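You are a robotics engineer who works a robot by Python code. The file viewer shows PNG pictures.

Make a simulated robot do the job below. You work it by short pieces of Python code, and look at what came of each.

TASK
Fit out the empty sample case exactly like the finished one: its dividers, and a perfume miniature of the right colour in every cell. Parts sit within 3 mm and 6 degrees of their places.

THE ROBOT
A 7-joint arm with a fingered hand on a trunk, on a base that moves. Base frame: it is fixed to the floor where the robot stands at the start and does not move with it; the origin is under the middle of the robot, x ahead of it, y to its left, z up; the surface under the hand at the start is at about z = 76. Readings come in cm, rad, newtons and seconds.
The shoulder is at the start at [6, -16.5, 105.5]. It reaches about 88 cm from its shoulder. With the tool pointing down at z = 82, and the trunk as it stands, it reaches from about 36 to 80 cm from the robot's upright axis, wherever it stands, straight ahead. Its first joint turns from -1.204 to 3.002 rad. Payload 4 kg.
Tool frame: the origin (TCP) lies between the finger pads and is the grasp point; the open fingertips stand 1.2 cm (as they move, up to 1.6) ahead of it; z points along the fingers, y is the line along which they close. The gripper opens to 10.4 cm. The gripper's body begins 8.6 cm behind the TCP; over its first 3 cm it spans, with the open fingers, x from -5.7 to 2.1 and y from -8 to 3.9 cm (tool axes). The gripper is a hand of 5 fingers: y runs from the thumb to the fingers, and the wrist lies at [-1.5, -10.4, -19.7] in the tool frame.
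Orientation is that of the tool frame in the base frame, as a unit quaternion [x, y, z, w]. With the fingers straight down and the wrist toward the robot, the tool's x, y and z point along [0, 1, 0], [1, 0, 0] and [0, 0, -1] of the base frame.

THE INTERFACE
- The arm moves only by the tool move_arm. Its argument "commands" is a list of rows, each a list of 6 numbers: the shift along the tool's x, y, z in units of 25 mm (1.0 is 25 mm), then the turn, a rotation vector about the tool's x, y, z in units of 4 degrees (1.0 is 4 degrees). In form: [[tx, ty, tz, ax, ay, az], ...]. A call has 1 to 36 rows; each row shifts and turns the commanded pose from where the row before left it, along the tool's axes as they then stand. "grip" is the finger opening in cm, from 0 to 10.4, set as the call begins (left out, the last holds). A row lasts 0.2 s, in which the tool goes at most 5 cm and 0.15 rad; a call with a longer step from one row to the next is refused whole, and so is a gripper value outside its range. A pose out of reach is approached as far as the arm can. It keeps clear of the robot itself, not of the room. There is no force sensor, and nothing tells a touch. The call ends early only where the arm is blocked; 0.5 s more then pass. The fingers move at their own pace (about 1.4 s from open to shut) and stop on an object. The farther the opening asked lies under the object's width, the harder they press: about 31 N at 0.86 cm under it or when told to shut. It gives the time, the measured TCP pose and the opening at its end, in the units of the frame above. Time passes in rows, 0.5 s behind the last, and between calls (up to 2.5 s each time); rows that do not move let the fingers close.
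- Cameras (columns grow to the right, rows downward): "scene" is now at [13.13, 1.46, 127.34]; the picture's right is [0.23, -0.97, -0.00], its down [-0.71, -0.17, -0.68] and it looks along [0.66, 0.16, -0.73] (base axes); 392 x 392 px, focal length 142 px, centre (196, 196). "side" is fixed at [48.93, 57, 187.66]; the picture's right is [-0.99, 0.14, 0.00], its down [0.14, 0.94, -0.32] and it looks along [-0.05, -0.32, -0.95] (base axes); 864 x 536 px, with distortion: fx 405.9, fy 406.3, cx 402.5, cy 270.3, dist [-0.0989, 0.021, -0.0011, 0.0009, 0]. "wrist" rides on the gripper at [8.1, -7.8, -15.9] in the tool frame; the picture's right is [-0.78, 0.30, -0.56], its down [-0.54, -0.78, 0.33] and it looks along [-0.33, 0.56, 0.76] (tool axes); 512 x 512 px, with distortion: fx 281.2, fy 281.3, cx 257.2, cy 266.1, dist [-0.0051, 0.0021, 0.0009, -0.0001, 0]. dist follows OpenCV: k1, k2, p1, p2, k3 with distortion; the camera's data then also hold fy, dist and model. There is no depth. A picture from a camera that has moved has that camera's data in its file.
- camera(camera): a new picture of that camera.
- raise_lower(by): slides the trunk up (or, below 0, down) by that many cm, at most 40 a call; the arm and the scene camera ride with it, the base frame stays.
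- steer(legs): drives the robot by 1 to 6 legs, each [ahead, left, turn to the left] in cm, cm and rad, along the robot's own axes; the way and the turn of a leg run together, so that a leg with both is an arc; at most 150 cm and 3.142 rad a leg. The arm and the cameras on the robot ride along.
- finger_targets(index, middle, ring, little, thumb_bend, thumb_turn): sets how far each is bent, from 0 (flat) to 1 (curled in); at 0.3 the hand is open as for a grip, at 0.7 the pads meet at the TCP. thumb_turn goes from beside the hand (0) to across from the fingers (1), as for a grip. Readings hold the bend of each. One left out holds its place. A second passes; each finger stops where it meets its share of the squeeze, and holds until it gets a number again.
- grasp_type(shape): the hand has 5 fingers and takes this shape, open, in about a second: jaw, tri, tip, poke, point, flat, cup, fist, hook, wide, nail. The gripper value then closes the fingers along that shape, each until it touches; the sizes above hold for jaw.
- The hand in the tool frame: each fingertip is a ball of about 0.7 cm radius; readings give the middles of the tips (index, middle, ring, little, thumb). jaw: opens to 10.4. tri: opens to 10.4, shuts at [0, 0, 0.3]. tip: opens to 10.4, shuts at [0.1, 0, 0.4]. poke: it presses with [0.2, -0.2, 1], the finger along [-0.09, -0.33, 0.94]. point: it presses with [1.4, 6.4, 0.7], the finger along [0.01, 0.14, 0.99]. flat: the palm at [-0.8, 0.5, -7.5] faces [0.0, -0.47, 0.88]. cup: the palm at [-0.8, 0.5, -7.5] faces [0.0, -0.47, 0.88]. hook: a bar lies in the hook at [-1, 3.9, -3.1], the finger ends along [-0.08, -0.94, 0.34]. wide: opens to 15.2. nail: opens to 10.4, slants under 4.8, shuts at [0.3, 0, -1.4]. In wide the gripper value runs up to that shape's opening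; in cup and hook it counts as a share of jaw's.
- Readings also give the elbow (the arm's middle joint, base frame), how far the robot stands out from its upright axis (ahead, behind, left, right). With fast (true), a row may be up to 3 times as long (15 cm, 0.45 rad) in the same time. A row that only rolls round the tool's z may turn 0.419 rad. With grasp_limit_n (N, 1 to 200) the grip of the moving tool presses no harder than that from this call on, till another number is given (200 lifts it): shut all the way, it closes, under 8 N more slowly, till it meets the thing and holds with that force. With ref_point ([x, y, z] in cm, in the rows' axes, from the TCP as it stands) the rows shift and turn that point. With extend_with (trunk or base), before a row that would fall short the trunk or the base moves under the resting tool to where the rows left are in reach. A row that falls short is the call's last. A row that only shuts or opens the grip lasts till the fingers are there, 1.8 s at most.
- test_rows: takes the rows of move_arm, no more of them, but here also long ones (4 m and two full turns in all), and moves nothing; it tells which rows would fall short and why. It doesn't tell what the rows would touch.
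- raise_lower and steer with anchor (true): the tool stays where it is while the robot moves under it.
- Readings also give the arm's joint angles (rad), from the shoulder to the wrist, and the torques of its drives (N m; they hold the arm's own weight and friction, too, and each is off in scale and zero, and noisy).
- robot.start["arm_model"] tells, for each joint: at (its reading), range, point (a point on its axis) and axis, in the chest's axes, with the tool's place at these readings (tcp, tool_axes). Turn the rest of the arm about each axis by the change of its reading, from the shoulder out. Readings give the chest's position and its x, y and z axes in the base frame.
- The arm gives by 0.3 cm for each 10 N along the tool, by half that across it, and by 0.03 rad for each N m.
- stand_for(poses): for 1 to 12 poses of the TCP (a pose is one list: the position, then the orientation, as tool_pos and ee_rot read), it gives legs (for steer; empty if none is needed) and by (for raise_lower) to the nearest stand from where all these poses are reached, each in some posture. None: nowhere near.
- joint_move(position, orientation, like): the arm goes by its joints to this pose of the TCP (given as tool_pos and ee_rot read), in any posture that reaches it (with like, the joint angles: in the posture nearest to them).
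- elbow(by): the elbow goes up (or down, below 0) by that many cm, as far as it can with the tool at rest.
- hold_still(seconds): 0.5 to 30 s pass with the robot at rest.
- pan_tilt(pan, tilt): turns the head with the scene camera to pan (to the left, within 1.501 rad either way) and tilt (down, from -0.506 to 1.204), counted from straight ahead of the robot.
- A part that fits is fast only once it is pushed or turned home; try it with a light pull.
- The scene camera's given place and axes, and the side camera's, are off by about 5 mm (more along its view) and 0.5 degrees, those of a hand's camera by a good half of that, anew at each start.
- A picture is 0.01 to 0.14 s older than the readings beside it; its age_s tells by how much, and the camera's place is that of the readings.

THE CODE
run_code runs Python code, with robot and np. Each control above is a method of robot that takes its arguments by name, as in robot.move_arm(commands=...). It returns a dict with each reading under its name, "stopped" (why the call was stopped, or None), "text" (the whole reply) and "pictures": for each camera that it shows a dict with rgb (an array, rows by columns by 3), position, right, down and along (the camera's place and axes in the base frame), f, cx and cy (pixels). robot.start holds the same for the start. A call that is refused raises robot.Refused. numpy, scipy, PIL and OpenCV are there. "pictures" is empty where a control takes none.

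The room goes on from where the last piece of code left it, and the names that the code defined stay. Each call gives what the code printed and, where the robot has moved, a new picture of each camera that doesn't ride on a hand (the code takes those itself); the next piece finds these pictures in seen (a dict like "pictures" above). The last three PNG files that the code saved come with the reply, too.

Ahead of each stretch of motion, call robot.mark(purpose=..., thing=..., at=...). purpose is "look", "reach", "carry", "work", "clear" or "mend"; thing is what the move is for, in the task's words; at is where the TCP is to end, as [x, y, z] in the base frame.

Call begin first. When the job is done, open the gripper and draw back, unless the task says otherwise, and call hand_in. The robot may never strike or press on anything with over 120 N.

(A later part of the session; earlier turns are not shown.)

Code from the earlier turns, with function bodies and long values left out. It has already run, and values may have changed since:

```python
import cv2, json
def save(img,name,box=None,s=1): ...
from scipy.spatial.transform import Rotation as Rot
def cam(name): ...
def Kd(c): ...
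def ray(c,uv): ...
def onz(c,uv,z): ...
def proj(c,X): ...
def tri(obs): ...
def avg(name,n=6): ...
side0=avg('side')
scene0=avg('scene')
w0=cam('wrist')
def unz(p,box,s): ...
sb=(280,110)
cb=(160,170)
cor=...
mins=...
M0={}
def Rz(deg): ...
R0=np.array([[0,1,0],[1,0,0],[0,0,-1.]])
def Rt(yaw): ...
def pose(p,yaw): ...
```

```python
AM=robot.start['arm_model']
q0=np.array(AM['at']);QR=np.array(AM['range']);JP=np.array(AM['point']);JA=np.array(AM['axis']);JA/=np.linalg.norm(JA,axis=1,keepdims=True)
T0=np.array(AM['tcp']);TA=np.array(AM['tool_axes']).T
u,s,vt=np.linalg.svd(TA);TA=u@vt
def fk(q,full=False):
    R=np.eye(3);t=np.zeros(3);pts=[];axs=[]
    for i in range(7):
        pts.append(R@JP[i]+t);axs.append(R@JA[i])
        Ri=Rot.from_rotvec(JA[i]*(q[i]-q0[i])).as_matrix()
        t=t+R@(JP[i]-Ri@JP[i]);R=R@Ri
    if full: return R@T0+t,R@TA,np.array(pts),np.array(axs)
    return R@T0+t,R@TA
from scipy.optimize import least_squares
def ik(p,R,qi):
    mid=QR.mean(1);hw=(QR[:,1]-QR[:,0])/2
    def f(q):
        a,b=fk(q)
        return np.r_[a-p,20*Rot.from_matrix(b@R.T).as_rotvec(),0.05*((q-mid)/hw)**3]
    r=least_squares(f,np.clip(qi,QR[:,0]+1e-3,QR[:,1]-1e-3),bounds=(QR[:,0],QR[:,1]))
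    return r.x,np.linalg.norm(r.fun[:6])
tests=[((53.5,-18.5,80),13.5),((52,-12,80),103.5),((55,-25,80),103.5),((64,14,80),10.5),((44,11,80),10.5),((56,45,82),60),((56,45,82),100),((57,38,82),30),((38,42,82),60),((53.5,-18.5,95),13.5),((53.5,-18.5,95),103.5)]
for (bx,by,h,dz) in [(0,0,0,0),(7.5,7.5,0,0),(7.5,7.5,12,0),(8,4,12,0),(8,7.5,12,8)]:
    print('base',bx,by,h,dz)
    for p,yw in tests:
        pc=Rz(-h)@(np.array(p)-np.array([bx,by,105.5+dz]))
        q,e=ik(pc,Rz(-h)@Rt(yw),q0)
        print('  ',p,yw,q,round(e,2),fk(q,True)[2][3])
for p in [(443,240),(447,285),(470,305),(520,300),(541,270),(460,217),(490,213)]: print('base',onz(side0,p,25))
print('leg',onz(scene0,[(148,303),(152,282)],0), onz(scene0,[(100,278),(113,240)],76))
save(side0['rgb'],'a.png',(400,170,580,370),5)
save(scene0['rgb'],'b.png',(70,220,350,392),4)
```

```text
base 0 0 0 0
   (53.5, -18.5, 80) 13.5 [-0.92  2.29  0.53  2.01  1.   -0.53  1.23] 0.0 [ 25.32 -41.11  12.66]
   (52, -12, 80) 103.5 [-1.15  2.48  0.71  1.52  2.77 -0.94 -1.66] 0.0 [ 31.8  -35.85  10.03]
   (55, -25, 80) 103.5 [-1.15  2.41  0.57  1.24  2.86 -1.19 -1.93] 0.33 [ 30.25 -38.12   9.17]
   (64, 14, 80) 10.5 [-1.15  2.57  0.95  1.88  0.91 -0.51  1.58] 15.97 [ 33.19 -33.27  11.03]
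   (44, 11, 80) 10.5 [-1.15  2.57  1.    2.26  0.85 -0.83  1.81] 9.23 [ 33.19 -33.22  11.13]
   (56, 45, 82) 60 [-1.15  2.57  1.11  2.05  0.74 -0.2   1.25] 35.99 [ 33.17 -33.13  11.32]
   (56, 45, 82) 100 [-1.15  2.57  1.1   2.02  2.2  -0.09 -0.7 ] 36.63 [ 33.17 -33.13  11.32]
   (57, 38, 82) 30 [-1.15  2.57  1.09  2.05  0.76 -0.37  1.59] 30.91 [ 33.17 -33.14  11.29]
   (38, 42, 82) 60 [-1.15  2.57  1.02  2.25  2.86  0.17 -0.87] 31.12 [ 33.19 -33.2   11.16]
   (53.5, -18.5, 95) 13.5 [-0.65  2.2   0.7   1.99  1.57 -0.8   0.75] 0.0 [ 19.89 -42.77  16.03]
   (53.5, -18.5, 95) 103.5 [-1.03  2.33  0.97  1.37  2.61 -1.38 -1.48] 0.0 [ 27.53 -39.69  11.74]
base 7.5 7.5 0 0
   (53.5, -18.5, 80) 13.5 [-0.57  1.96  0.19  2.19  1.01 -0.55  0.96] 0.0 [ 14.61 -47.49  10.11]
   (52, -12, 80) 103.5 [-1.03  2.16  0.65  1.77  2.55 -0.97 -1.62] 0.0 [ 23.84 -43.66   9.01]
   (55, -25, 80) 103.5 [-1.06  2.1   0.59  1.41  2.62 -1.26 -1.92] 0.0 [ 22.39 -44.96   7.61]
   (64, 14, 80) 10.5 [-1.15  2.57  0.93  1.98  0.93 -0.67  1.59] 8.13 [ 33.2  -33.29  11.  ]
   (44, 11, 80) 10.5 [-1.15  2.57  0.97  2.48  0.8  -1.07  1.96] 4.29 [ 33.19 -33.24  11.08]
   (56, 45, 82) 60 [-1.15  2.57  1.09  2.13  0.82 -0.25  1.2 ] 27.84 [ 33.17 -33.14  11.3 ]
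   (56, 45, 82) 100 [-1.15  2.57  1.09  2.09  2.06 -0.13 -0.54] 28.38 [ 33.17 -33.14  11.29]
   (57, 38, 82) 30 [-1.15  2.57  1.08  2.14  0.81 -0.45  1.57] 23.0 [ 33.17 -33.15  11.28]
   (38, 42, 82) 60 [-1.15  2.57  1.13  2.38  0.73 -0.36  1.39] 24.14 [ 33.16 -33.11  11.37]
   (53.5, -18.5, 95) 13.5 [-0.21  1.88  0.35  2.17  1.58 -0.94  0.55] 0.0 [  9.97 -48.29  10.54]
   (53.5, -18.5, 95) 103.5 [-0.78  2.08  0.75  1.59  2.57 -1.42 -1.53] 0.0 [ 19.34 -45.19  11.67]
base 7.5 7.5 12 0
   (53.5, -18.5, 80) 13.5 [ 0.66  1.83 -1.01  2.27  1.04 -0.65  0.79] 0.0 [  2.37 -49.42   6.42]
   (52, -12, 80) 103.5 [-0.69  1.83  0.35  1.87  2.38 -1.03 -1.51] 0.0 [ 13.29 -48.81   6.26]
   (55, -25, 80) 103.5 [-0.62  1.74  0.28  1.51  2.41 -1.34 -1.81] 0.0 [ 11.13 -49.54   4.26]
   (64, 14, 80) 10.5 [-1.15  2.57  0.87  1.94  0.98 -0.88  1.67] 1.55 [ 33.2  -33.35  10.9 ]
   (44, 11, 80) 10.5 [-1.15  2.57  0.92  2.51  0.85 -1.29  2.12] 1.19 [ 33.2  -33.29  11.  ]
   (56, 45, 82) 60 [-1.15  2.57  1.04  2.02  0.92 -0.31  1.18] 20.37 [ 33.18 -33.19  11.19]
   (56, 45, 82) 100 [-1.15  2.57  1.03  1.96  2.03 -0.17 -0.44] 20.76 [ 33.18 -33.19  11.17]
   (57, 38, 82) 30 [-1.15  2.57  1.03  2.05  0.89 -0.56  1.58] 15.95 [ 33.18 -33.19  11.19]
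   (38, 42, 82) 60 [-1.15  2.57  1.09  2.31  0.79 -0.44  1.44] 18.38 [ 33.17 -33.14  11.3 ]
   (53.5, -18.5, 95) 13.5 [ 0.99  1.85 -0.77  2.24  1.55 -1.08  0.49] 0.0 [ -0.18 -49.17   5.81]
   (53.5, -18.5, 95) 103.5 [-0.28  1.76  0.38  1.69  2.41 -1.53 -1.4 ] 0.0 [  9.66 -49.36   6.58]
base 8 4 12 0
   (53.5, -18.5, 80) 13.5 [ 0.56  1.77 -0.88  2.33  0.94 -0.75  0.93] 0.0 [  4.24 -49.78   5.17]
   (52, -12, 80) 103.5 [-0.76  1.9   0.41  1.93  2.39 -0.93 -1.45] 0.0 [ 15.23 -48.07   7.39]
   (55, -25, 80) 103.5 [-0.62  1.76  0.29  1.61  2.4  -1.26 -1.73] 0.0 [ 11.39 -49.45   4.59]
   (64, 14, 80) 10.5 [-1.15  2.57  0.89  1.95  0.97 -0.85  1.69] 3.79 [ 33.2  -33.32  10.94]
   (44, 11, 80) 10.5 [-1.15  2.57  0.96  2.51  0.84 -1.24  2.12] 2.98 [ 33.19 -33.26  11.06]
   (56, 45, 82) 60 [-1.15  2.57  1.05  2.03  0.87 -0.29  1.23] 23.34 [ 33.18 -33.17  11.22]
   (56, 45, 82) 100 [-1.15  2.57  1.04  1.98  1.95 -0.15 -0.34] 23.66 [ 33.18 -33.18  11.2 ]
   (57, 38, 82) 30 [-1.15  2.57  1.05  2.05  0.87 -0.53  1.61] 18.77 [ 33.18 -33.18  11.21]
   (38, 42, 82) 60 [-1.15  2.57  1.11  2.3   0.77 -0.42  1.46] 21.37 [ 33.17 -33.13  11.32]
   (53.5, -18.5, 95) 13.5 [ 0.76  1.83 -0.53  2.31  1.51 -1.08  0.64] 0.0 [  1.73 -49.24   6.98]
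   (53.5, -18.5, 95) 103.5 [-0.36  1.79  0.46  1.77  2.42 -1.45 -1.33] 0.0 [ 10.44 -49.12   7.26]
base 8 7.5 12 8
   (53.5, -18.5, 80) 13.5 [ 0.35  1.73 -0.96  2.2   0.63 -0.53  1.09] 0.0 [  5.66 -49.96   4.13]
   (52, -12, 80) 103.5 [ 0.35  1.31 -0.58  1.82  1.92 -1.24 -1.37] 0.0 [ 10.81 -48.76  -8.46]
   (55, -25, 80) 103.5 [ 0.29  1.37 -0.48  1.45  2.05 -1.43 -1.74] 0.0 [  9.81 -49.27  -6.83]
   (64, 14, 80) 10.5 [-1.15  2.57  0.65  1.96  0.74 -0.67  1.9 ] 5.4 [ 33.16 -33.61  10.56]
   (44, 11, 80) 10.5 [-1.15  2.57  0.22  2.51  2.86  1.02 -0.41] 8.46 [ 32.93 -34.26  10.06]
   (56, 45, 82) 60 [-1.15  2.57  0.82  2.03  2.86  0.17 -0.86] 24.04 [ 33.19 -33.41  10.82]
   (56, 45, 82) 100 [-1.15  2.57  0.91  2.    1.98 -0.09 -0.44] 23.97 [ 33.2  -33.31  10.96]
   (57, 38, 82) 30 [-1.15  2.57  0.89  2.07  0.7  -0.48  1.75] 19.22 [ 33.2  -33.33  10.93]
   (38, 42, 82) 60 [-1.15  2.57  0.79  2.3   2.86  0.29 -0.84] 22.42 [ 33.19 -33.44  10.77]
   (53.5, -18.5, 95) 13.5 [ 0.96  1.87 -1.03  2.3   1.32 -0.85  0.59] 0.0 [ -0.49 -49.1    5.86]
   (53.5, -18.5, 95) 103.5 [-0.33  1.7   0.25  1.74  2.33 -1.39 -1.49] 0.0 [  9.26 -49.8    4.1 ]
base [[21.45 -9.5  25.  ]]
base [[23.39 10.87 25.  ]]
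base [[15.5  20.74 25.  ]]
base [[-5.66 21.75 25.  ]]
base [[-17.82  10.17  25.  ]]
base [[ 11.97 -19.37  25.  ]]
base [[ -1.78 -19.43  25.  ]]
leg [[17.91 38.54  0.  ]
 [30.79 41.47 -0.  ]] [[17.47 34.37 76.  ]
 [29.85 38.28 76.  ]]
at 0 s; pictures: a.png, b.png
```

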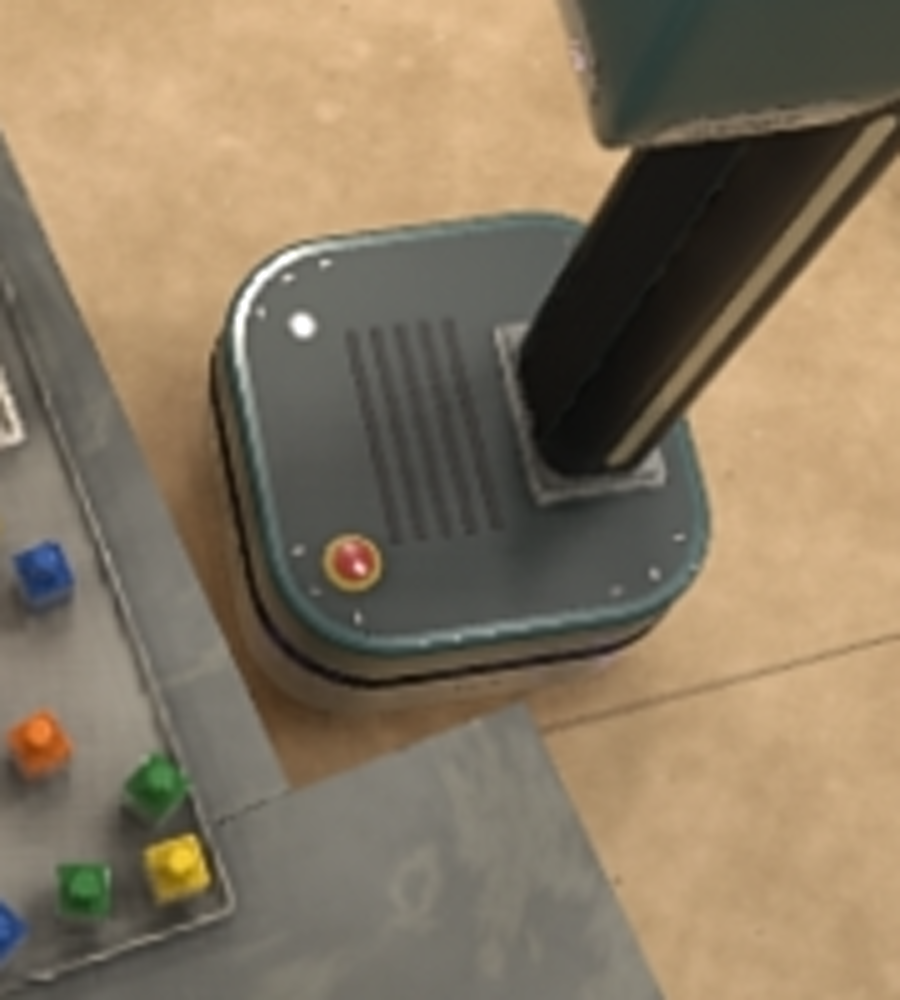

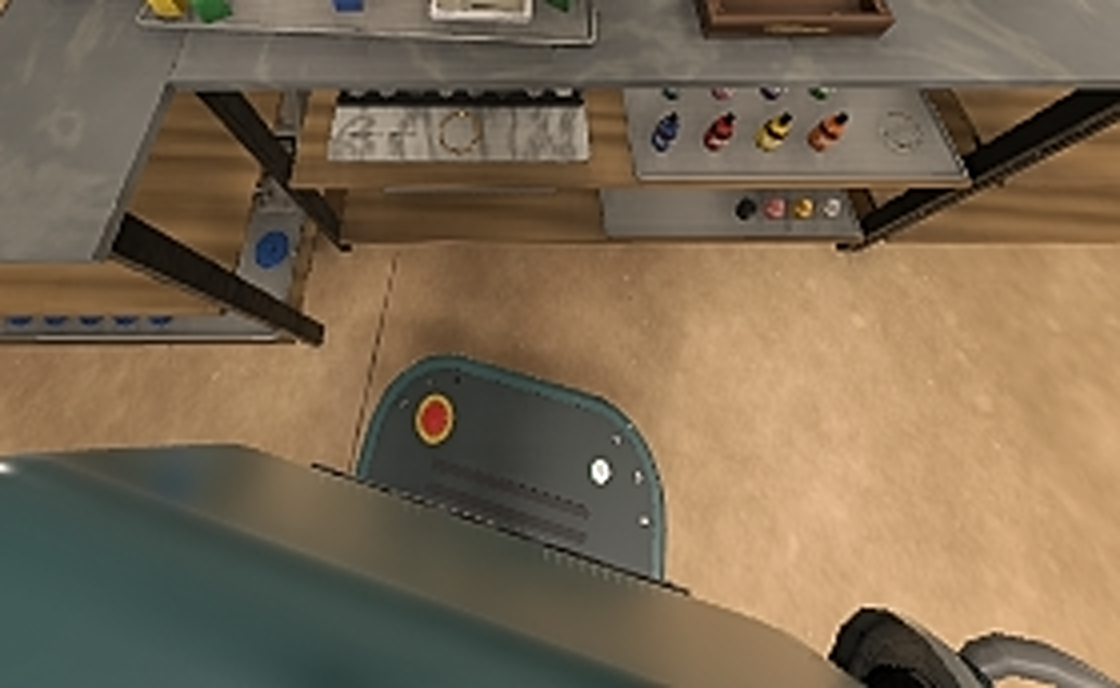

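```python
qB=np.array([1.8,0.6,-1.5,1.6,0,0.5,0])
rng=np.random.default_rng(0)
def ikms(p,R,n=25,branch=True):
    out=[]
    for i in range(n):
        qi=QR[:,0]+(QR[:,1]-QR[:,0])*rng.uniform(.1,.9,7)
        if branch: qi[1]=rng.uniform(0,1.3); qi[0]=rng.uniform(.8,2.5)
        q,e=ik(p,R,qi)
        if e<0.1 and not any(np.abs(q-o).max()<0.1 for o in out): out.append(q)
    return out
for p,yw in [tests[0],tests[1],tests[3],tests[5]]:
    bx,by,h,dz=7.5,5,12,0
    pc=Rz(-h)@(np.array(p)-np.array([bx,by,105.5+dz]))
    print(p,yw)
    for q in ikms(pc,Rz(-h)@Rt(yw)):
        print('   ',q,fk(q,True)[2][3], np.minimum(q-QR[:,0],QR[:,1]-q).min().round(2))
```

```text
(53.5, -18.5, 80) 13.5
    [ 0.58  1.78 -0.91  2.3   0.97 -0.73  0.88] [  3.91 -49.73   5.4 ] 0.21
    [ 0.26  1.86 -0.66  2.31 -2.21  0.63 -2.15] [  5.22 -49.08   8.73] 0.21
    [-0.4   1.07  0.46  2.3   0.96 -1.29  0.44] [  1.46 -46.45 -14.85] 0.21
    [ 2.19 -0.1   2.33  2.3   2.14  1.07  0.76] [ 34.34 -14.09  18.65] 0.21
    [-0.42  2.52 -0.47  2.3   2.67  0.35 -0.32] [ 18.47 -36.64  24.16] 0.05
    [-0.59  1.21  0.55  2.3  -2.15  1.15 -2.61] [  1.2  -48.35 -10.02] 0.21
    [ 0.09  0.37  0.55  2.3  -2.53  1.9   3.  ] [ 10.54 -29.39 -30.98] 0.0
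    [ 2.1  -0.18  2.26  2.31 -0.99 -1.17 -2.31] [ 35.58 -11.63  16.1 ] 0.21
(52, -12, 80) 103.5
    [ 1.08  1.41 -1.21  1.9  -1.07  1.23  1.89] [ 12.69 -49.41  -2.65] 0.61
    [ 0.72  1.37 -0.79  1.9   2.01 -1.3  -1.21] [ 12.42 -49.16  -5.18] 0.61
    [ 2.12 -0.1   2.38  1.9   1.23  1.42  0.12] [ 35.64 -14.04  16.48] 0.19
(64, 14, 80) 10.5
    [ 1.42  0.61 -1.56  1.85  0.8  -1.36  1.36] [ 34.66 -33.86  -4.18] 0.65
    [ 1.62  0.59 -1.8   1.85 -2.25  1.23 -1.67] [ 35.26 -33.36   1.  ] 0.61
(56, 45, 82) 60
    [ 1.42 -0.13 -1.48  1.17  1.08 -1.04  0.53] [39.01 -9.87 -4.73] 0.27
    [ 1.59 -0.13 -1.72  1.17 -1.85  0.88 -2.53] [39.33 -9.71  0.31] 0.27
at 0 s; pictures: none, as the robot has not moved
```

```python
qS=np.array([1.4,0.9,-1.5,1.9,1.0,-1.2,0.9])
def ik2(p,R,qi,elb=0):
    def f(q):
        a,b,pts,_=fk(q,True)
        return np.r_[a-p,20*Rot.from_matrix(b@R.T).as_rotvec(),0.3*(q[0]-1.35)]
    r=least_squares(f,np.clip(qi,QR[:,0]+1e-3,QR[:,1]-1e-3),bounds=(QR[:,0],QR[:,1]))
    return r.x,np.linalg.norm(r.fun[:6])
tests=[((51.5,-18.5,80),13.5),((51.5,-18.5,92),13.5),((52,-12,80),103.5),((55,-25,80),103.5),((55,-25,92),103.5),((64,14,80),10.5),((44,11,80),10.5),((44,11,92),10.5),((56,45,82),30),((56,45,82),60),((56,45,82),120),((56,45,92),60),((38,42,82),60),((38,42,82),110)]
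for (bx,by,h,dz) in [(4,4,12,0),(2,4,20,0),(0,0,25,0)]:
    print('base',bx,by,h,dz)
    for p,yw in tests:
        pc=Rz(-h)@(np.array(p)-np.array([bx,by,105.5+dz]))
        q,e=ik2(pc,Rz(-h)@Rt(yw),qS)
        print('  ',p,yw,q,round(e,2),fk(q,True)[2][3],np.minimum(q-QR[:,0],QR[:,1]-q).min().round(2))
```

```text
base 4 4 12 0
   (51.5, -18.5, 80) 13.5 [ 1.35  1.67 -1.58  2.27  0.99 -0.88  0.79] 0.0 [  4.62 -50.18   0.43] 0.24
   (51.5, -18.5, 92) 13.5 [ 1.35  1.68 -1.14  2.27  1.36 -1.18  0.63] 0.0 [  4.32 -50.15   1.36] 0.24
   (52, -12, 80) 103.5 [ 1.35  1.32 -1.49  1.78  2.11 -1.22 -1.28] 0.0 [ 16.14 -48.56  -1.96] 0.73
   (55, -25, 80) 103.5 [ 1.35  1.39 -1.49  1.45  2.2  -1.44 -1.63] 0.0 [ 13.86 -49.23  -1.45] 0.56
   (55, -25, 92) 103.5 [ 1.35  1.37 -1.12  1.45  2.16 -1.73 -1.41] 0.0 [ 14.36 -49.12  -0.84] 0.27
   (64, 14, 80) 10.5 [ 1.35  0.55 -1.45  1.71  0.78 -1.35  1.23] 0.0 [ 35.25 -32.23  -6.21] 0.65
   (44, 11, 80) 10.5 [ 1.35  0.63 -1.58  2.38  0.71 -1.71  1.72] 0.0 [ 33.87 -34.53  -6.16] 0.13
   (44, 11, 92) 10.5 [ 1.38  0.55 -1.14  2.38  1.   -2.01  1.57] 0.0 [ 35.47 -32.3   -4.85] 0.0
   (56, 45, 82) 30 [ 1.35 -0.29 -1.35  0.98  0.72 -1.28  0.96] 0.0 [37.27 -4.69 -6.54] 0.11
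   (56, 45, 82) 60 [ 1.35 -0.2  -1.32  0.97  1.03 -1.07  0.33] 0.0 [38.12 -7.44 -6.66] 0.2
   (56, 45, 82) 120 [ 1.5  -0.4  -1.57  0.31  2.14 -1.23 -1.29] 1.79 [36.33 -1.03 -2.06] 0.0
   (56, 45, 92) 60 [ 1.35 -0.31 -0.91  0.96  0.8  -1.36  0.2 ] 0.0 [37.32 -4.42 -5.75] 0.1
   (38, 42, 82) 60 [ 1.35 -0.11 -1.49  1.65  0.85 -1.29  0.94] 0.0 [ 38.67 -10.37  -7.12] 0.29
   (38, 42, 82) 110 [ 1.35 -0.08 -1.43  1.42  1.5  -1.06 -0.28] 0.0 [ 38.87 -11.49  -7.04] 0.32
base 2 4 20 0
   (51.5, -18.5, 80) 13.5 [ 1.35  1.83 -1.6   2.25  1.03 -0.82  0.76] 0.0 [ -0.88 -49.49   1.6 ] 0.26
   (51.5, -18.5, 92) 13.5 [ 1.35  1.86 -1.18  2.25  1.4  -1.12  0.59] 0.0 [ -1.67 -49.26   2.63] 0.26
   (52, -12, 80) 103.5 [ 1.35  1.48 -1.51  1.76  2.16 -1.21 -1.33] 0.0 [ 10.96 -49.82  -0.85] 0.71
   (55, -25, 80) 103.5 [ 1.35  1.53 -1.52  1.41  2.24 -1.44 -1.68] 0.0 [  9.13 -50.05  -0.46] 0.56
   (55, -25, 92) 103.5 [ 1.35  1.53 -1.16  1.41  2.19 -1.73 -1.46] 0.0 [  9.26 -50.04   0.23] 0.28
   (64, 14, 80) 10.5 [ 1.35  0.73 -1.45  1.73  0.8  -1.33  1.23] 0.0 [ 32.01 -37.29  -5.46] 0.68
   (44, 11, 80) 10.5 [ 1.35  0.82 -1.58  2.41  0.71 -1.68  1.72] 0.0 [ 30.03 -39.57  -5.27] 0.11
   (44, 11, 92) 10.5 [ 1.35  0.74 -1.09  2.41  1.02 -1.99  1.55] 0.0 [ 31.85 -37.67  -4.72] 0.02
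   (56, 45, 82) 30 [ 1.35 -0.1  -1.33  1.06  0.72 -1.3   0.98] 0.0 [ 38.82 -10.89  -6.82] 0.3
   (56, 45, 82) 60 [ 1.35 -0.01 -1.3   1.04  1.03 -1.07  0.35] 0.0 [ 39.15 -13.75  -6.83] 0.39
   (56, 45, 82) 120 [ 1.46 -0.36 -0.63  0.12  1.22 -1.38 -1.37] 0.97 [37.21 -2.94 -1.92] 0.04
   (56, 45, 92) 60 [ 1.35 -0.12 -0.91  1.03  0.84 -1.37  0.22] 0.0 [ 38.93 -10.67  -6.08] 0.29
   (38, 42, 82) 60 [ 1.35  0.06 -1.46  1.7   0.85 -1.3   0.96] 0.0 [ 39.17 -16.34  -7.15] 0.46
   (38, 42, 82) 110 [ 1.35  0.1  -1.4   1.47  1.5  -1.06 -0.26] 0.0 [ 39.16 -17.6   -7.03] 0.5
base 0 0 25 0
   (51.5, -18.5, 80) 13.5 [ 1.35  1.83 -1.6   2.26  0.97 -0.87  0.88] 0.0 [ -0.64 -49.54   1.55] 0.25
   (51.5, -18.5, 92) 13.5 [ 1.35  1.85 -1.17  2.26  1.34 -1.16  0.69] 0.0 [ -1.42 -49.32   2.58] 0.25
   (52, -12, 80) 103.5 [ 1.35  1.49 -1.51  1.76  2.15 -1.17 -1.28] 0.0 [ 10.46 -49.89  -0.74] 0.71
   (55, -25, 80) 103.5 [ 1.35  1.57 -1.53  1.44  2.26 -1.39 -1.63] 0.0 [  7.74 -50.16  -0.17] 0.61
   (55, -25, 92) 103.5 [ 1.35  1.57 -1.17  1.44  2.2  -1.68 -1.41] 0.0 [  7.75 -50.15   0.54] 0.33
   (64, 14, 80) 10.5 [ 1.35  0.72 -1.43  1.64  0.8  -1.33  1.23] 0.0 [ 32.13 -37.15  -5.45] 0.68
   (44, 11, 80) 10.5 [ 1.35  0.81 -1.55  2.32  0.73 -1.69  1.73] 0.0 [ 30.29 -39.3   -5.28] 0.19
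   (44, 11, 92) 10.5 [ 1.35  0.73 -1.1   2.32  0.98 -1.99  1.55] 0.0 [ 31.97 -37.5   -4.77] 0.01
   (56, 45, 82) 30 [ 1.35 -0.14 -1.23  0.83  0.68 -1.25  0.88] 0.0 [38.6  -9.44 -6.59] 0.26
   (56, 45, 82) 60 [ 1.35 -0.06 -1.21  0.83  1.01 -1.06  0.24] 0.0 [ 39.05 -12.22  -6.63] 0.34
   (56, 45, 82) 120 [ 1.5  -0.28 -1.37  0.12  1.97 -1.25 -1.36] 2.79 [37.98 -4.93 -1.95] 0.09
   (56, 45, 92) 60 [ 1.35 -0.2  -0.69  0.81  0.65 -1.36  0.08] 0.0 [38.53 -8.31 -5.68] 0.21
   (38, 42, 82) 60 [ 1.35  0.07 -1.43  1.57  0.85 -1.27  0.9 ] 0.0 [ 39.18 -16.65  -7.09] 0.47
   (38, 42, 82) 110 [ 1.35  0.09 -1.37  1.32  1.51 -1.07 -0.33] 0.0 [ 39.19 -17.39  -6.96] 0.49
at 0 s; pictures: none, as the robot has not moved
```

```python
for (bx,by,h,dz) in [(2,4,22,0),(3,4,22,7)]:
    print('base',bx,by,h,dz)
    for p,yw in tests+[((52,-12,94),13.5),((56,0,94),12)]:
        pc=Rz(-h)@(np.array(p)-np.array([bx,by,105.5+dz]))
        q,e=ik2(pc,Rz(-h)@Rt(yw),qS)
        print('  ',p,yw,q,round(e,2),fk(q,True)[2][3],np.minimum(q-QR[:,0],QR[:,1]-q).min().round(2))
import inspect
print([m for m in dir(robot) if not m.startswith('_')])
```

```text
base 2 4 22 0
   (51.5, -18.5, 80) 13.5 [ 1.35  1.89 -1.61  2.26  1.03 -0.81  0.75] 0.0 [ -2.64 -49.07   1.97] 0.25
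   (51.5, -18.5, 92) 13.5 [ 1.35  1.92 -1.19  2.26  1.41 -1.1   0.58] 0.0 [ -3.57 -48.73   3.04] 0.26
   (52, -12, 80) 103.5 [ 1.35  1.53 -1.52  1.78  2.17 -1.2  -1.34] 0.0 [  9.25 -50.04  -0.48] 0.7
   (55, -25, 80) 103.5 [ 1.35  1.58 -1.53  1.42  2.26 -1.44 -1.69] 0.0 [  7.48 -50.17  -0.12] 0.57
   (55, -25, 92) 103.5 [ 1.35  1.58 -1.17  1.42  2.2  -1.72 -1.48] 0.0 [  7.47 -50.17   0.6 ] 0.28
   (64, 14, 80) 10.5 [ 1.35  0.78 -1.45  1.76  0.81 -1.33  1.25] 0.0 [ 30.95 -38.59  -5.22] 0.68
   (44, 11, 80) 10.5 [ 1.35  0.86 -1.58  2.43  0.71 -1.68  1.74] 0.0 [ 29.02 -40.62  -5.05] 0.09
   (44, 11, 92) 10.5 [ 1.35  0.78 -1.08  2.42  1.03 -1.99  1.57] 0.0 [ 30.87 -38.84  -4.49] 0.02
   (56, 45, 82) 30 [ 1.35 -0.05 -1.33  1.09  0.73 -1.32  1.  ] 0.0 [ 39.04 -12.61  -6.86] 0.35
   (56, 45, 82) 60 [ 1.35  0.04 -1.3   1.08  1.03 -1.08  0.38] 0.0 [ 39.23 -15.54  -6.85] 0.44
   (56, 45, 82) 120 [ 1.46 -0.33 -0.56  0.12  1.15 -1.39 -1.37] 0.57 [37.65 -4.04 -1.92] 0.07
   (56, 45, 92) 60 [ 1.35 -0.06 -0.93  1.07  0.86 -1.38  0.25] 0.0 [ 39.17 -12.53  -6.16] 0.34
   (38, 42, 82) 60 [ 1.35  0.1  -1.46  1.72  0.84 -1.31  0.97] 0.0 [ 39.14 -17.73  -7.13] 0.51
   (38, 42, 82) 110 [ 1.35  0.15 -1.4   1.5   1.49 -1.06 -0.24] 0.0 [ 39.07 -19.13  -7.  ] 0.55
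   (52, -12, 94) 13.5 [ 1.35  1.71 -1.07  2.3   1.34 -1.29  0.79] 0.0 [  3.13 -50.05   1.77] 0.21
   (56, 0, 94) 12 [ 1.35  1.22 -1.04  2.18  1.13 -1.57  1.05] 0.0 [ 19.11 -47.48  -1.75] 0.33
base 3 4 22 7
   (51.5, -18.5, 80) 13.5 [ 1.35  1.83 -1.86  2.22  0.73 -0.66  0.96] 0.0 [ -0.93 -49.5    1.09] 0.29
   (51.5, -18.5, 92) 13.5 [ 1.35  1.95 -1.44  2.31  1.2  -0.92  0.66] 0.0 [ -4.42 -48.5    2.72] 0.2
   (52, -12, 80) 103.5 [ 1.35  1.5  -1.73  1.76  2.18 -1.03 -1.47] 0.0 [ 10.16 -49.92  -1.12] 0.68
   (55, -25, 80) 103.5 [ 1.35  1.55 -1.75  1.4   2.32 -1.27 -1.82] 0.0 [  8.36 -50.11  -0.75] 0.54
   (55, -25, 92) 103.5 [ 1.35  1.63 -1.39  1.48  2.24 -1.54 -1.6 ] 0.0 [  5.97 -50.2    0.5 ] 0.47
   (64, 14, 80) 10.5 [ 1.35  0.76 -1.66  1.73  0.72 -1.18  1.4 ] 0.0 [ 31.23 -38.15  -5.71] 0.78
   (44, 11, 80) 10.5 [ 1.35  0.81 -1.86  2.37  0.52 -1.57  1.89] 0.0 [ 29.92 -39.55  -5.81] 0.14
   (44, 11, 92) 10.5 [ 1.35  0.84 -1.38  2.47  0.86 -1.82  1.69] 0.0 [ 29.65 -40.06  -4.78] 0.04
   (56, 45, 82) 30 [ 1.35 -0.04 -1.57  1.07  0.79 -1.15  1.14] 0.0 [ 38.95 -12.68  -7.33] 0.36
   (56, 45, 82) 60 [ 1.35  0.05 -1.55  1.07  1.09 -0.88  0.48] 0.0 [ 39.13 -15.71  -7.32] 0.45
   (56, 45, 82) 120 [ 1.37 -0.32 -1.2   0.12  1.77 -1.26 -1.42] 0.6 [37.15 -3.84 -5.49] 0.09
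   (56, 45, 92) 60 [ 1.35  0.03 -1.22  1.13  0.99 -1.17  0.38] 0.0 [ 39.26 -15.36  -6.69] 0.43
   (38, 42, 82) 60 [ 1.35  0.09 -1.66  1.7   0.77 -1.14  1.11] 0.0 [ 39.06 -17.38  -7.54] 0.5
   (38, 42, 82) 110 [ 1.35  0.14 -1.61  1.48  1.51 -0.85 -0.25] 0.0 [ 38.99 -19.    -7.41] 0.54
   (52, -12, 94) 13.5 [ 1.35  1.76 -1.33  2.37  1.14 -1.11  0.88] 0.0 [  1.56 -49.9    1.61] 0.14
   (56, 0, 94) 12 [ 1.35  1.28 -1.28  2.25  0.98 -1.39  1.16] 0.0 [ 17.23 -48.21  -1.8 ] 0.26
['Refused', 'start']
at 0 s; pictures: none, as the robot has not moved
```

```python
LOG=[]
def rd(r,show=True):
    global last
    last=r
    LOG.append({k:v for k,v in r.items() if k not in('pictures','text')})
    if show: print('t',r['time_s'],'pos',r['tool_pos'],'rot',r['ee_rot'],'open',r['opening'],'stopped',r['stopped'],'\n q',r['joint angles'],'base',r['robot x, y, heading'],'chest',r['chest position'])
    return r
robot.mark(purpose='reach',thing='long divider',at=[51,-6,107])
r=rd(robot.steer(legs=[[1.2,3.9,0.35]]))
print(r['text'])
print(r['pictures'].keys())
w1=avg('wrist',4); print({a:b for a,b in w1.items() if a!='rgb'})
save(w1['rgb'],'a.png',None,2)
```

```text
t 1.9 pos [51.76, -6.69, 106.84] rot [0.573, 0.819, 0.0, -0.002] open 10.37 stopped None 
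 q [0.084, 2.131, 0.309, 2.075, 1.862, -1.08, 0.675] base [0.26, 4.21, 0.353] chest [0.77, 3.79, 105.52]
time_s: 1.9
tool_pos: [51.76, -6.69, 106.84]
ee_rot: [0.573, 0.819, 0.0, -0.002]
opening: 10.37
shape: jaw
bend: [0.3, 0.3, 0.3, 0.3, 0.3, 0.97]
fingertips: [[0.54, 5.82, 0.3], [-1.07, 5.98, 0.45], [-2.79, 5.9, -0.03], [-4.31, 5.68, -1.92], [0.02, -5.98, 0.16]]
joint angles: [0.084, 2.131, 0.309, 2.075, 1.862, -1.08, 0.675]
joint torques: [6.47, 9.3, 5.03, -4.88, -0.45, 0.65, -0.04]
elbow: [21.94, -36.45, 123.95]
trunk travel left (down, up): [-55.0, 36.0]
robot x, y, heading: [0.26, 4.21, 0.353]
stands out: [52.0, 24.0, 24.0, 53.5]
chest position: [0.77, 3.79, 105.52]
chest axes: [[0.9397, 0.342, -0.0013], [-0.342, 0.9397, 0.0032], [0.0023, -0.0025, 1.0]]
head pan, tilt: [0.23, 0.822]
dict_keys([])
{'position': array([ 41.44,  -1.8 , 122.64]), 'right': array([ 0.54, -0.63,  0.56]), 'down': array([-0.55, -0.77, -0.33]), 'along': array([ 0.64, -0.12, -0.76]), 'f': 281.2, 'cx': 257.2, 'cy': 266.1, 'fy': 281.3, 'dist': array([-0.01,  0.  ,  0.  , -0.  ,  0.  ]), 'model': 'radial', 'age_s': 0.037}
at 2 s; pictures: scene, side, a.png
```

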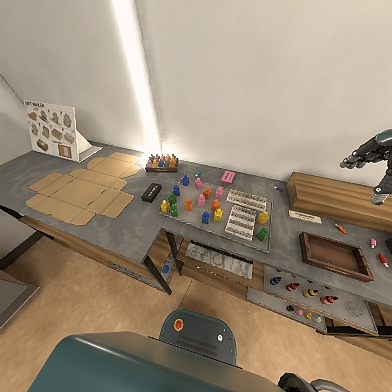

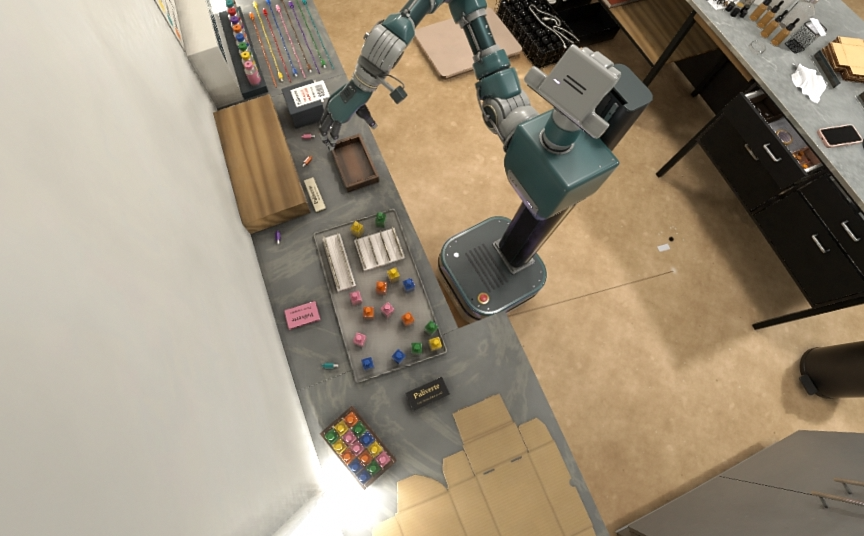

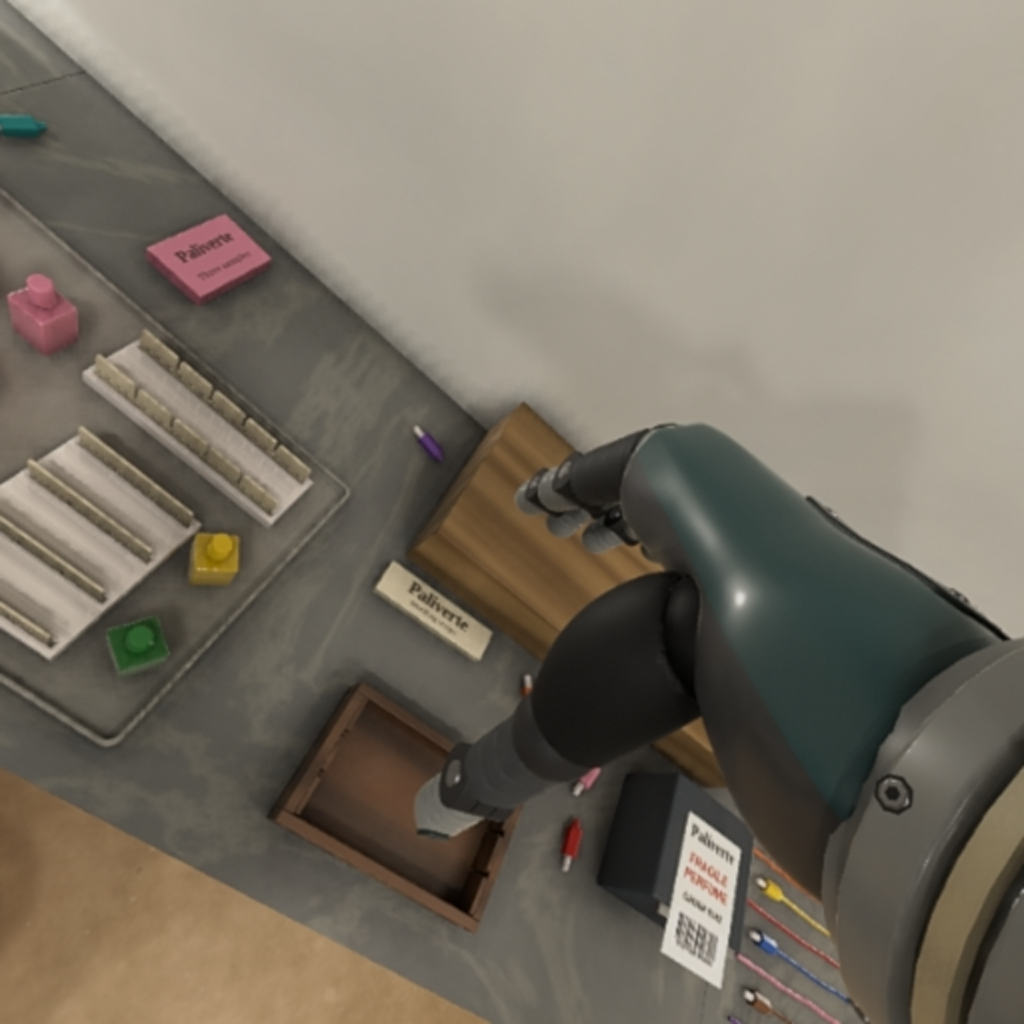

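```python
scene1=avg('scene',4);side1=avg('side',4)
save(w1['rgb'],'a.png',(0,130,180,350),6)
save(w1['rgb'],'b.png',(125,330,275,475),8)
def show(c): print({a:(np.round(b,4).tolist() if isinstance(b,np.ndarray) else b) for a,b in c.items() if a!='rgb'})
show(w1);show(w0)
def toolof(c):
    # tool pose implied by the camera's data
    Rc=np.array([c['right'],c['down'],c['along']]).T
    return Rc
for c,l in((w0,robot.start),(w1,last)):
    R=Rot.from_quat(l['ee_rot']).as_matrix()
    print(R.T@(c['position']-np.array(l['tool_pos'])),np.round((R.T@toolof(c)).T,4).tolist())
```

```text
{'position': [41.44, -1.8, 122.64], 'right': [0.5443, -0.6282, 0.556], 'down': [-0.5471, -0.7682, -0.3325], 'along': [0.6361, -0.1232, -0.7618], 'f': 281.2, 'cx': 257.2, 'cy': 266.1, 'fy': 281.3, 'dist': [-0.0051, 0.0021, 0.0009, -0.0001, 0.0], 'model': 'radial', 'age_s': 0.037}
{'position': [36.45, -19.53, 122.75], 'right': [0.2959, -0.7766, 0.5561], 'down': [-0.7768, -0.5345, -0.3331], 'along': [0.5559, -0.3334, -0.7614], 'f': 281.2, 'cx': 257.2, 'cy': 266.1, 'fy': 281.3, 'dist': [-0.0051, 0.0021, 0.0009, -0.0001, 0.0], 'model': 'radial', 'age_s': 0.05}
[  7.93  -7.97 -15.9 ] [[-0.7758, 0.2967, -0.5568], [-0.535, -0.7773, 0.3312], [-0.3345, 0.5548, 0.7617]]
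[  8.18  -8.06 -15.75] [[-0.7749, 0.2947, -0.5592], [-0.5352, -0.7765, 0.3325], [-0.3363, 0.5571, 0.7594]]
at 2 s; pictures: a.png, b.png
```

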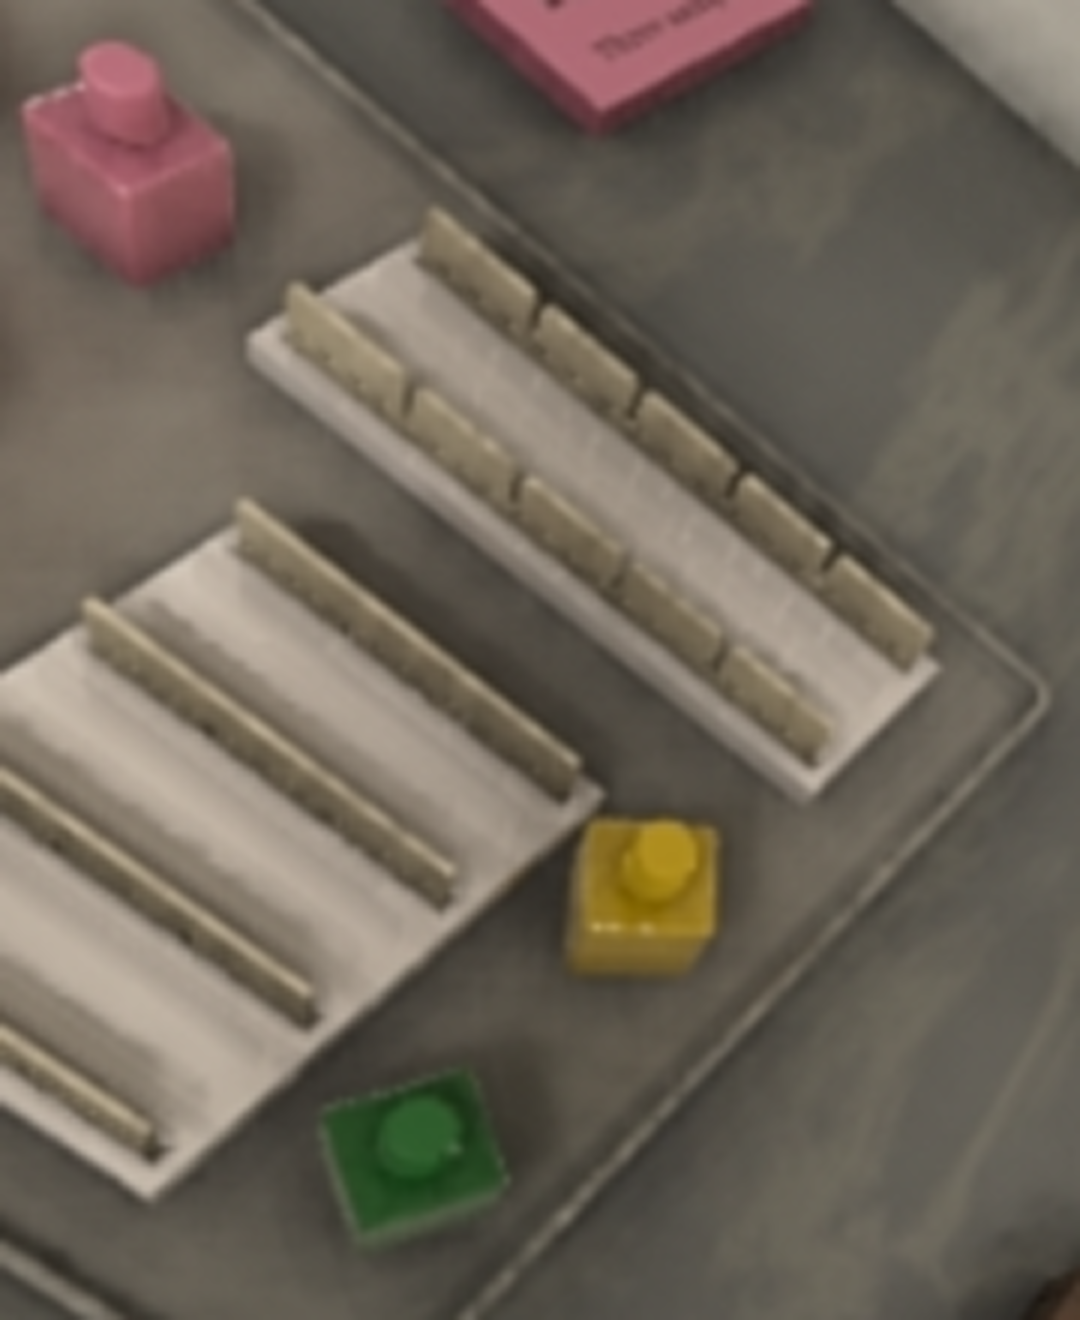

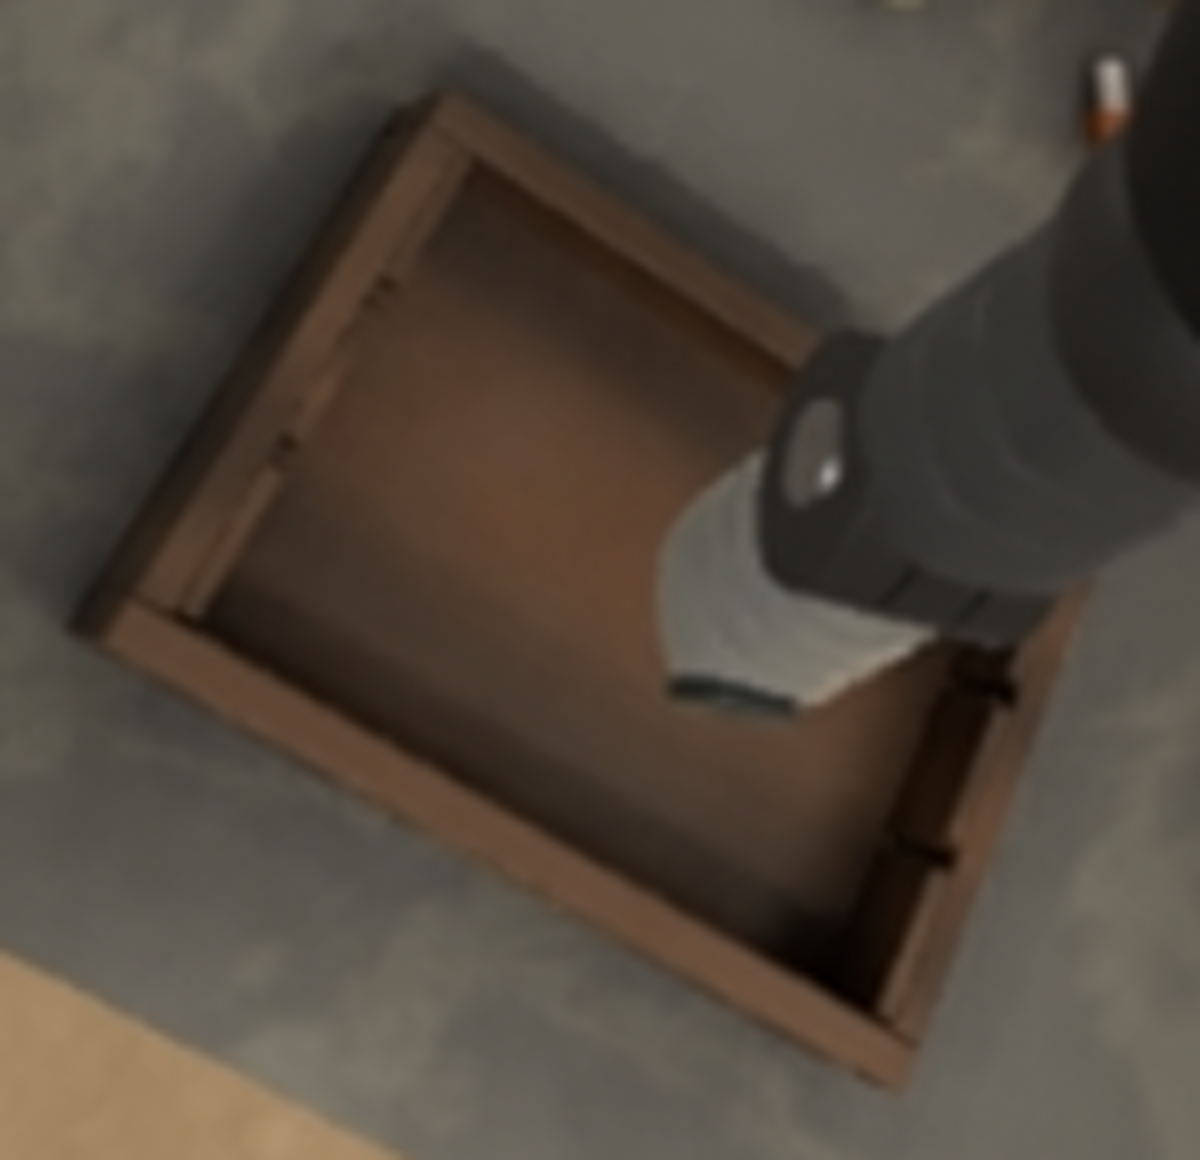

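```python
wb=(0,130);sb2=(315,220)
for k,a,b in [('LfR',(828,738),(272,155)),('LbR',(932,632),(107,203)),('S4R',(578,765),(497,218)),('S3R',(455,875),(643,178)),('S2R',(312,1000),(787,122)),('S1R',(150,1133),(932,88)),
   ('rackL_FR',(808,790),(296,160)),('rackL_FL',(250,343),(490,780)),('rackS_BR',(603,792),(470,250)),('rackS_FR',(148,1195),(955,93))]:
    print(k,tri([(w1,unz(a,wb,6)),(side1,unz(b,sb2,12))]))
for k,a in [('LfL',(297,284)),('LbL',(437,208)),('LfR',(828,738)),('LbR',(932,632)),('S4L',(243,501)),('S4R',(578,765))]:
    print(k,onz(w1,unz(a,wb,6),79))
BASE=np.array([0.5,4.0,105.52]);HD=20.1
def tochest(p,R): return Rz(-HD)@(np.array(p)-BASE),Rz(-HD)@R
qa=np.array(last['joint angles'])
qb,e=ik2(*tochest((57.5,8,93),Rt(11)),qS);print(qb,e)
for s in np.linspace(0,1,9):
    p,R,pts,_=fk(qa+(qb-qa)*s,True)
    print(Rz(HD)@p+BASE,(Rz(HD)@R)[:,2],Rz(HD)@pts[3]+BASE)
```

```text
LfR (array([60.59,  6.08, 79.48]), [array([ 1.6, -0.3]), array([0.7, 0.3])])
LbR (array([64.66,  6.92, 79.84]), [array([ 1.3, -0.2]), array([0.6, 0.3])])
S4R (array([55.31,  8.65, 79.79]), [array([ 1.7, -0.4]), array([0.7, 0.2])])
S3R (array([51.73,  7.98, 79.55]), [array([ 1.5, -0.5]), array([0.6, 0.1])])
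S2R (array([48.02,  7.19, 79.93]), [array([ 2.2, -0.9]), array([0.8, 0.1])])
S1R (array([44.44,  6.68, 79.73]), [array([ 2.1, -1. ]), array([0.7, 0. ])])
rackL_FR (array([60.11,  5.5 , 77.67]), [array([ 2.2, -0.5]), array([1. , 0.4])])
rackL_FL (array([57.07, 21.98, 77.48]), [array([ 2.4, -0.4]), array([1. , 0.2])])
rackS_BR (array([56.15,  8.34, 77.36]), [array([ 2. , -0.5]), array([0.9, 0.3])])
rackS_FR (array([43.81,  6.02, 77.85]), [array([ 2.1, -1. ]), array([0.7, 0. ])])
LfL [[58.04 22.2  79.  ]]
LbL [[62.08 22.9  79.  ]]
LfR [[60.57  6.25 79.  ]]
LbR [[64.91  7.18 79.  ]]
S4L [[53.75 17.86 79.  ]]
S4R [[55.35  8.9  79.  ]]
[ 1.35  0.88 -1.07  2.    0.97 -1.67  1.1 ] 2.435359741417663e-14
[ 51.21  -6.01 107.11] [ 0. -0. -1.] [ 21.63 -35.72 124.34]
[ 52.58 -10.96 105.18] [-0.01  0.07 -1.  ] [ 20.99 -38.83 119.36]
[ 53.61 -13.6  102.04] [-0.04  0.14 -0.99] [ 21.59 -40.57 114.06]
[ 54.61 -13.78  98.46] [-0.07  0.19 -0.98] [ 23.44 -40.88 108.99]
[ 55.62 -11.68  95.21] [-0.11  0.22 -0.97] [ 26.36 -39.81 104.67]
[56.55 -7.82 92.85] [-0.13  0.21 -0.97] [ 30.06 -37.46 101.54]
[57.24 -2.84 91.68] [-0.13  0.17 -0.98] [ 34.12 -34.03  99.92]
[57.57  2.61 91.76] [-0.09  0.09 -0.99] [ 38.09 -29.76  99.94]
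[57.5  8.  93. ] [-0. -0. -1.] [ 41.5  -24.91 101.58]
at 2 s; pictures: none, as the robot has not moved
```

```python
robot.mark(purpose='reach',thing='long divider',at=[57.5,8,93])
r=rd(robot.grasp_type(shape='tri'));print(r['fingertips'],r['bend'])
r=rd(robot.joint_move(position=[57.5,8,93],orientation=pose((0,0,0),11)[3:],like=list(map(float,qb))))
print(r['fingertips'],r['bend'],r['elbow'])
W=[]
def snap(tag,n=4):
    c=avg('wrist',n);c['tag']=tag;c['rd']=LOG[-1];c['cmd']=(CP.copy(),CR.copy());W.append(c);return c
CP=np.array([57.5,8,93.]);CR=Rt(11)
w2=snap('rack1');show(w2)
save(w2['rgb'],'a.png',None,2)
```

```text
t 2.8 pos [51.76, -6.69, 106.85] rot [0.573, 0.819, 0.0, -0.002] open 10.21 stopped None 
 q [0.084, 2.131, 0.309, 2.077, 1.861, -1.08, 0.675] base [0.27, 4.22, 0.353] chest [0.78, 3.79, 105.52]
[[0.87, 5.88, 0.36], [-0.89, 5.96, 0.37], [-2.48, -0.8, -5.04], [-3.55, -0.93, -5.64], [0.02, -5.98, 0.16]] [0.31, 0.3, 0.92, 0.92, 0.3, 0.97]
t 6.5 pos [57.52, 8.01, 92.99] rot [0.638, 0.77, -0.001, -0.002] open 10.21 stopped None 
 q [1.326, 0.852, -1.031, 2.005, 0.953, -1.71, 1.105] base [0.27, 4.22, 0.353] chest [0.94, 3.84, 105.52]
[[0.87, 5.88, 0.36], [-0.89, 5.96, 0.37], [-2.5, -0.77, -5.53], [-3.75, -0.89, -6.25], [0.04, -6.03, 0.19]] [0.31, 0.3, 0.95, 0.96, 0.3, 0.97] [42.05, -24.35, 100.81]
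{'position': [48.38, 14.46, 109.0], 'right': [0.4386, -0.708, 0.5536], 'down': [-0.6659, -0.6697, -0.3288], 'along': [0.6036, -0.2243, -0.7651], 'f': 281.2, 'cx': 257.2, 'cy': 266.1, 'fy': 281.3, 'dist': [-0.0051, 0.0021, 0.0009, -0.0001, 0.0], 'model': 'radial', 'age_s': 0.038, 'tag': 'rack1', 'rd': {'stopped': None, 'time_s': 6.5, 'tool_pos': [57.52, 8.01, 92.99], 'ee_rot': [0.638, 0.77, -0.001, -0.002], 'opening': 10.21, 'shape': 'tri', 'bend': [0.31, 0.3, 0.95, 0.96, 0.3, 0.97], 'fingertips': [[0.87, 5.88, 0.36], [-0.89, 5.96, 0.37], [-2.5, -0.77, -5.53], [-3.75, -0.89, -6.25], [0.04, -6.03, 0.19]], 'joint angles': [1.326, 0.852, -1.031, 2.005, 0.953, -1.71, 1.105], 'joint torques': [13.65, 0.41, 6.81, 0.27, -0.62, 0.37, 0.03], 'elbow': [42.05, -24.35, 100.81], 'trunk travel left (down, up)': [-55.0, 36.0], 'robot x, y, heading': [0.27, 4.22, 0.353], 'stands out': [62.4, 24.0, 24.0, 48.9], 'chest position': [0.94, 3.84, 105.52], 'chest axes': [[0.9396, 0.3423, -0.0025], [-0.3423, 0.9396, 0.0027], [0.0033, -0.0017, 1.0]], 'head pan, tilt': [0.23, 0.822]}, 'cmd': (array([57.5,  8. , 93. ]), array([[-0.19,  0.98,  0.  ],
       [ 0.98,  0.19,  0.  ],
       [ 0.  ,  0.  , -1.  ]]))}
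at 7 s; pictures: scene, side, a.png
```

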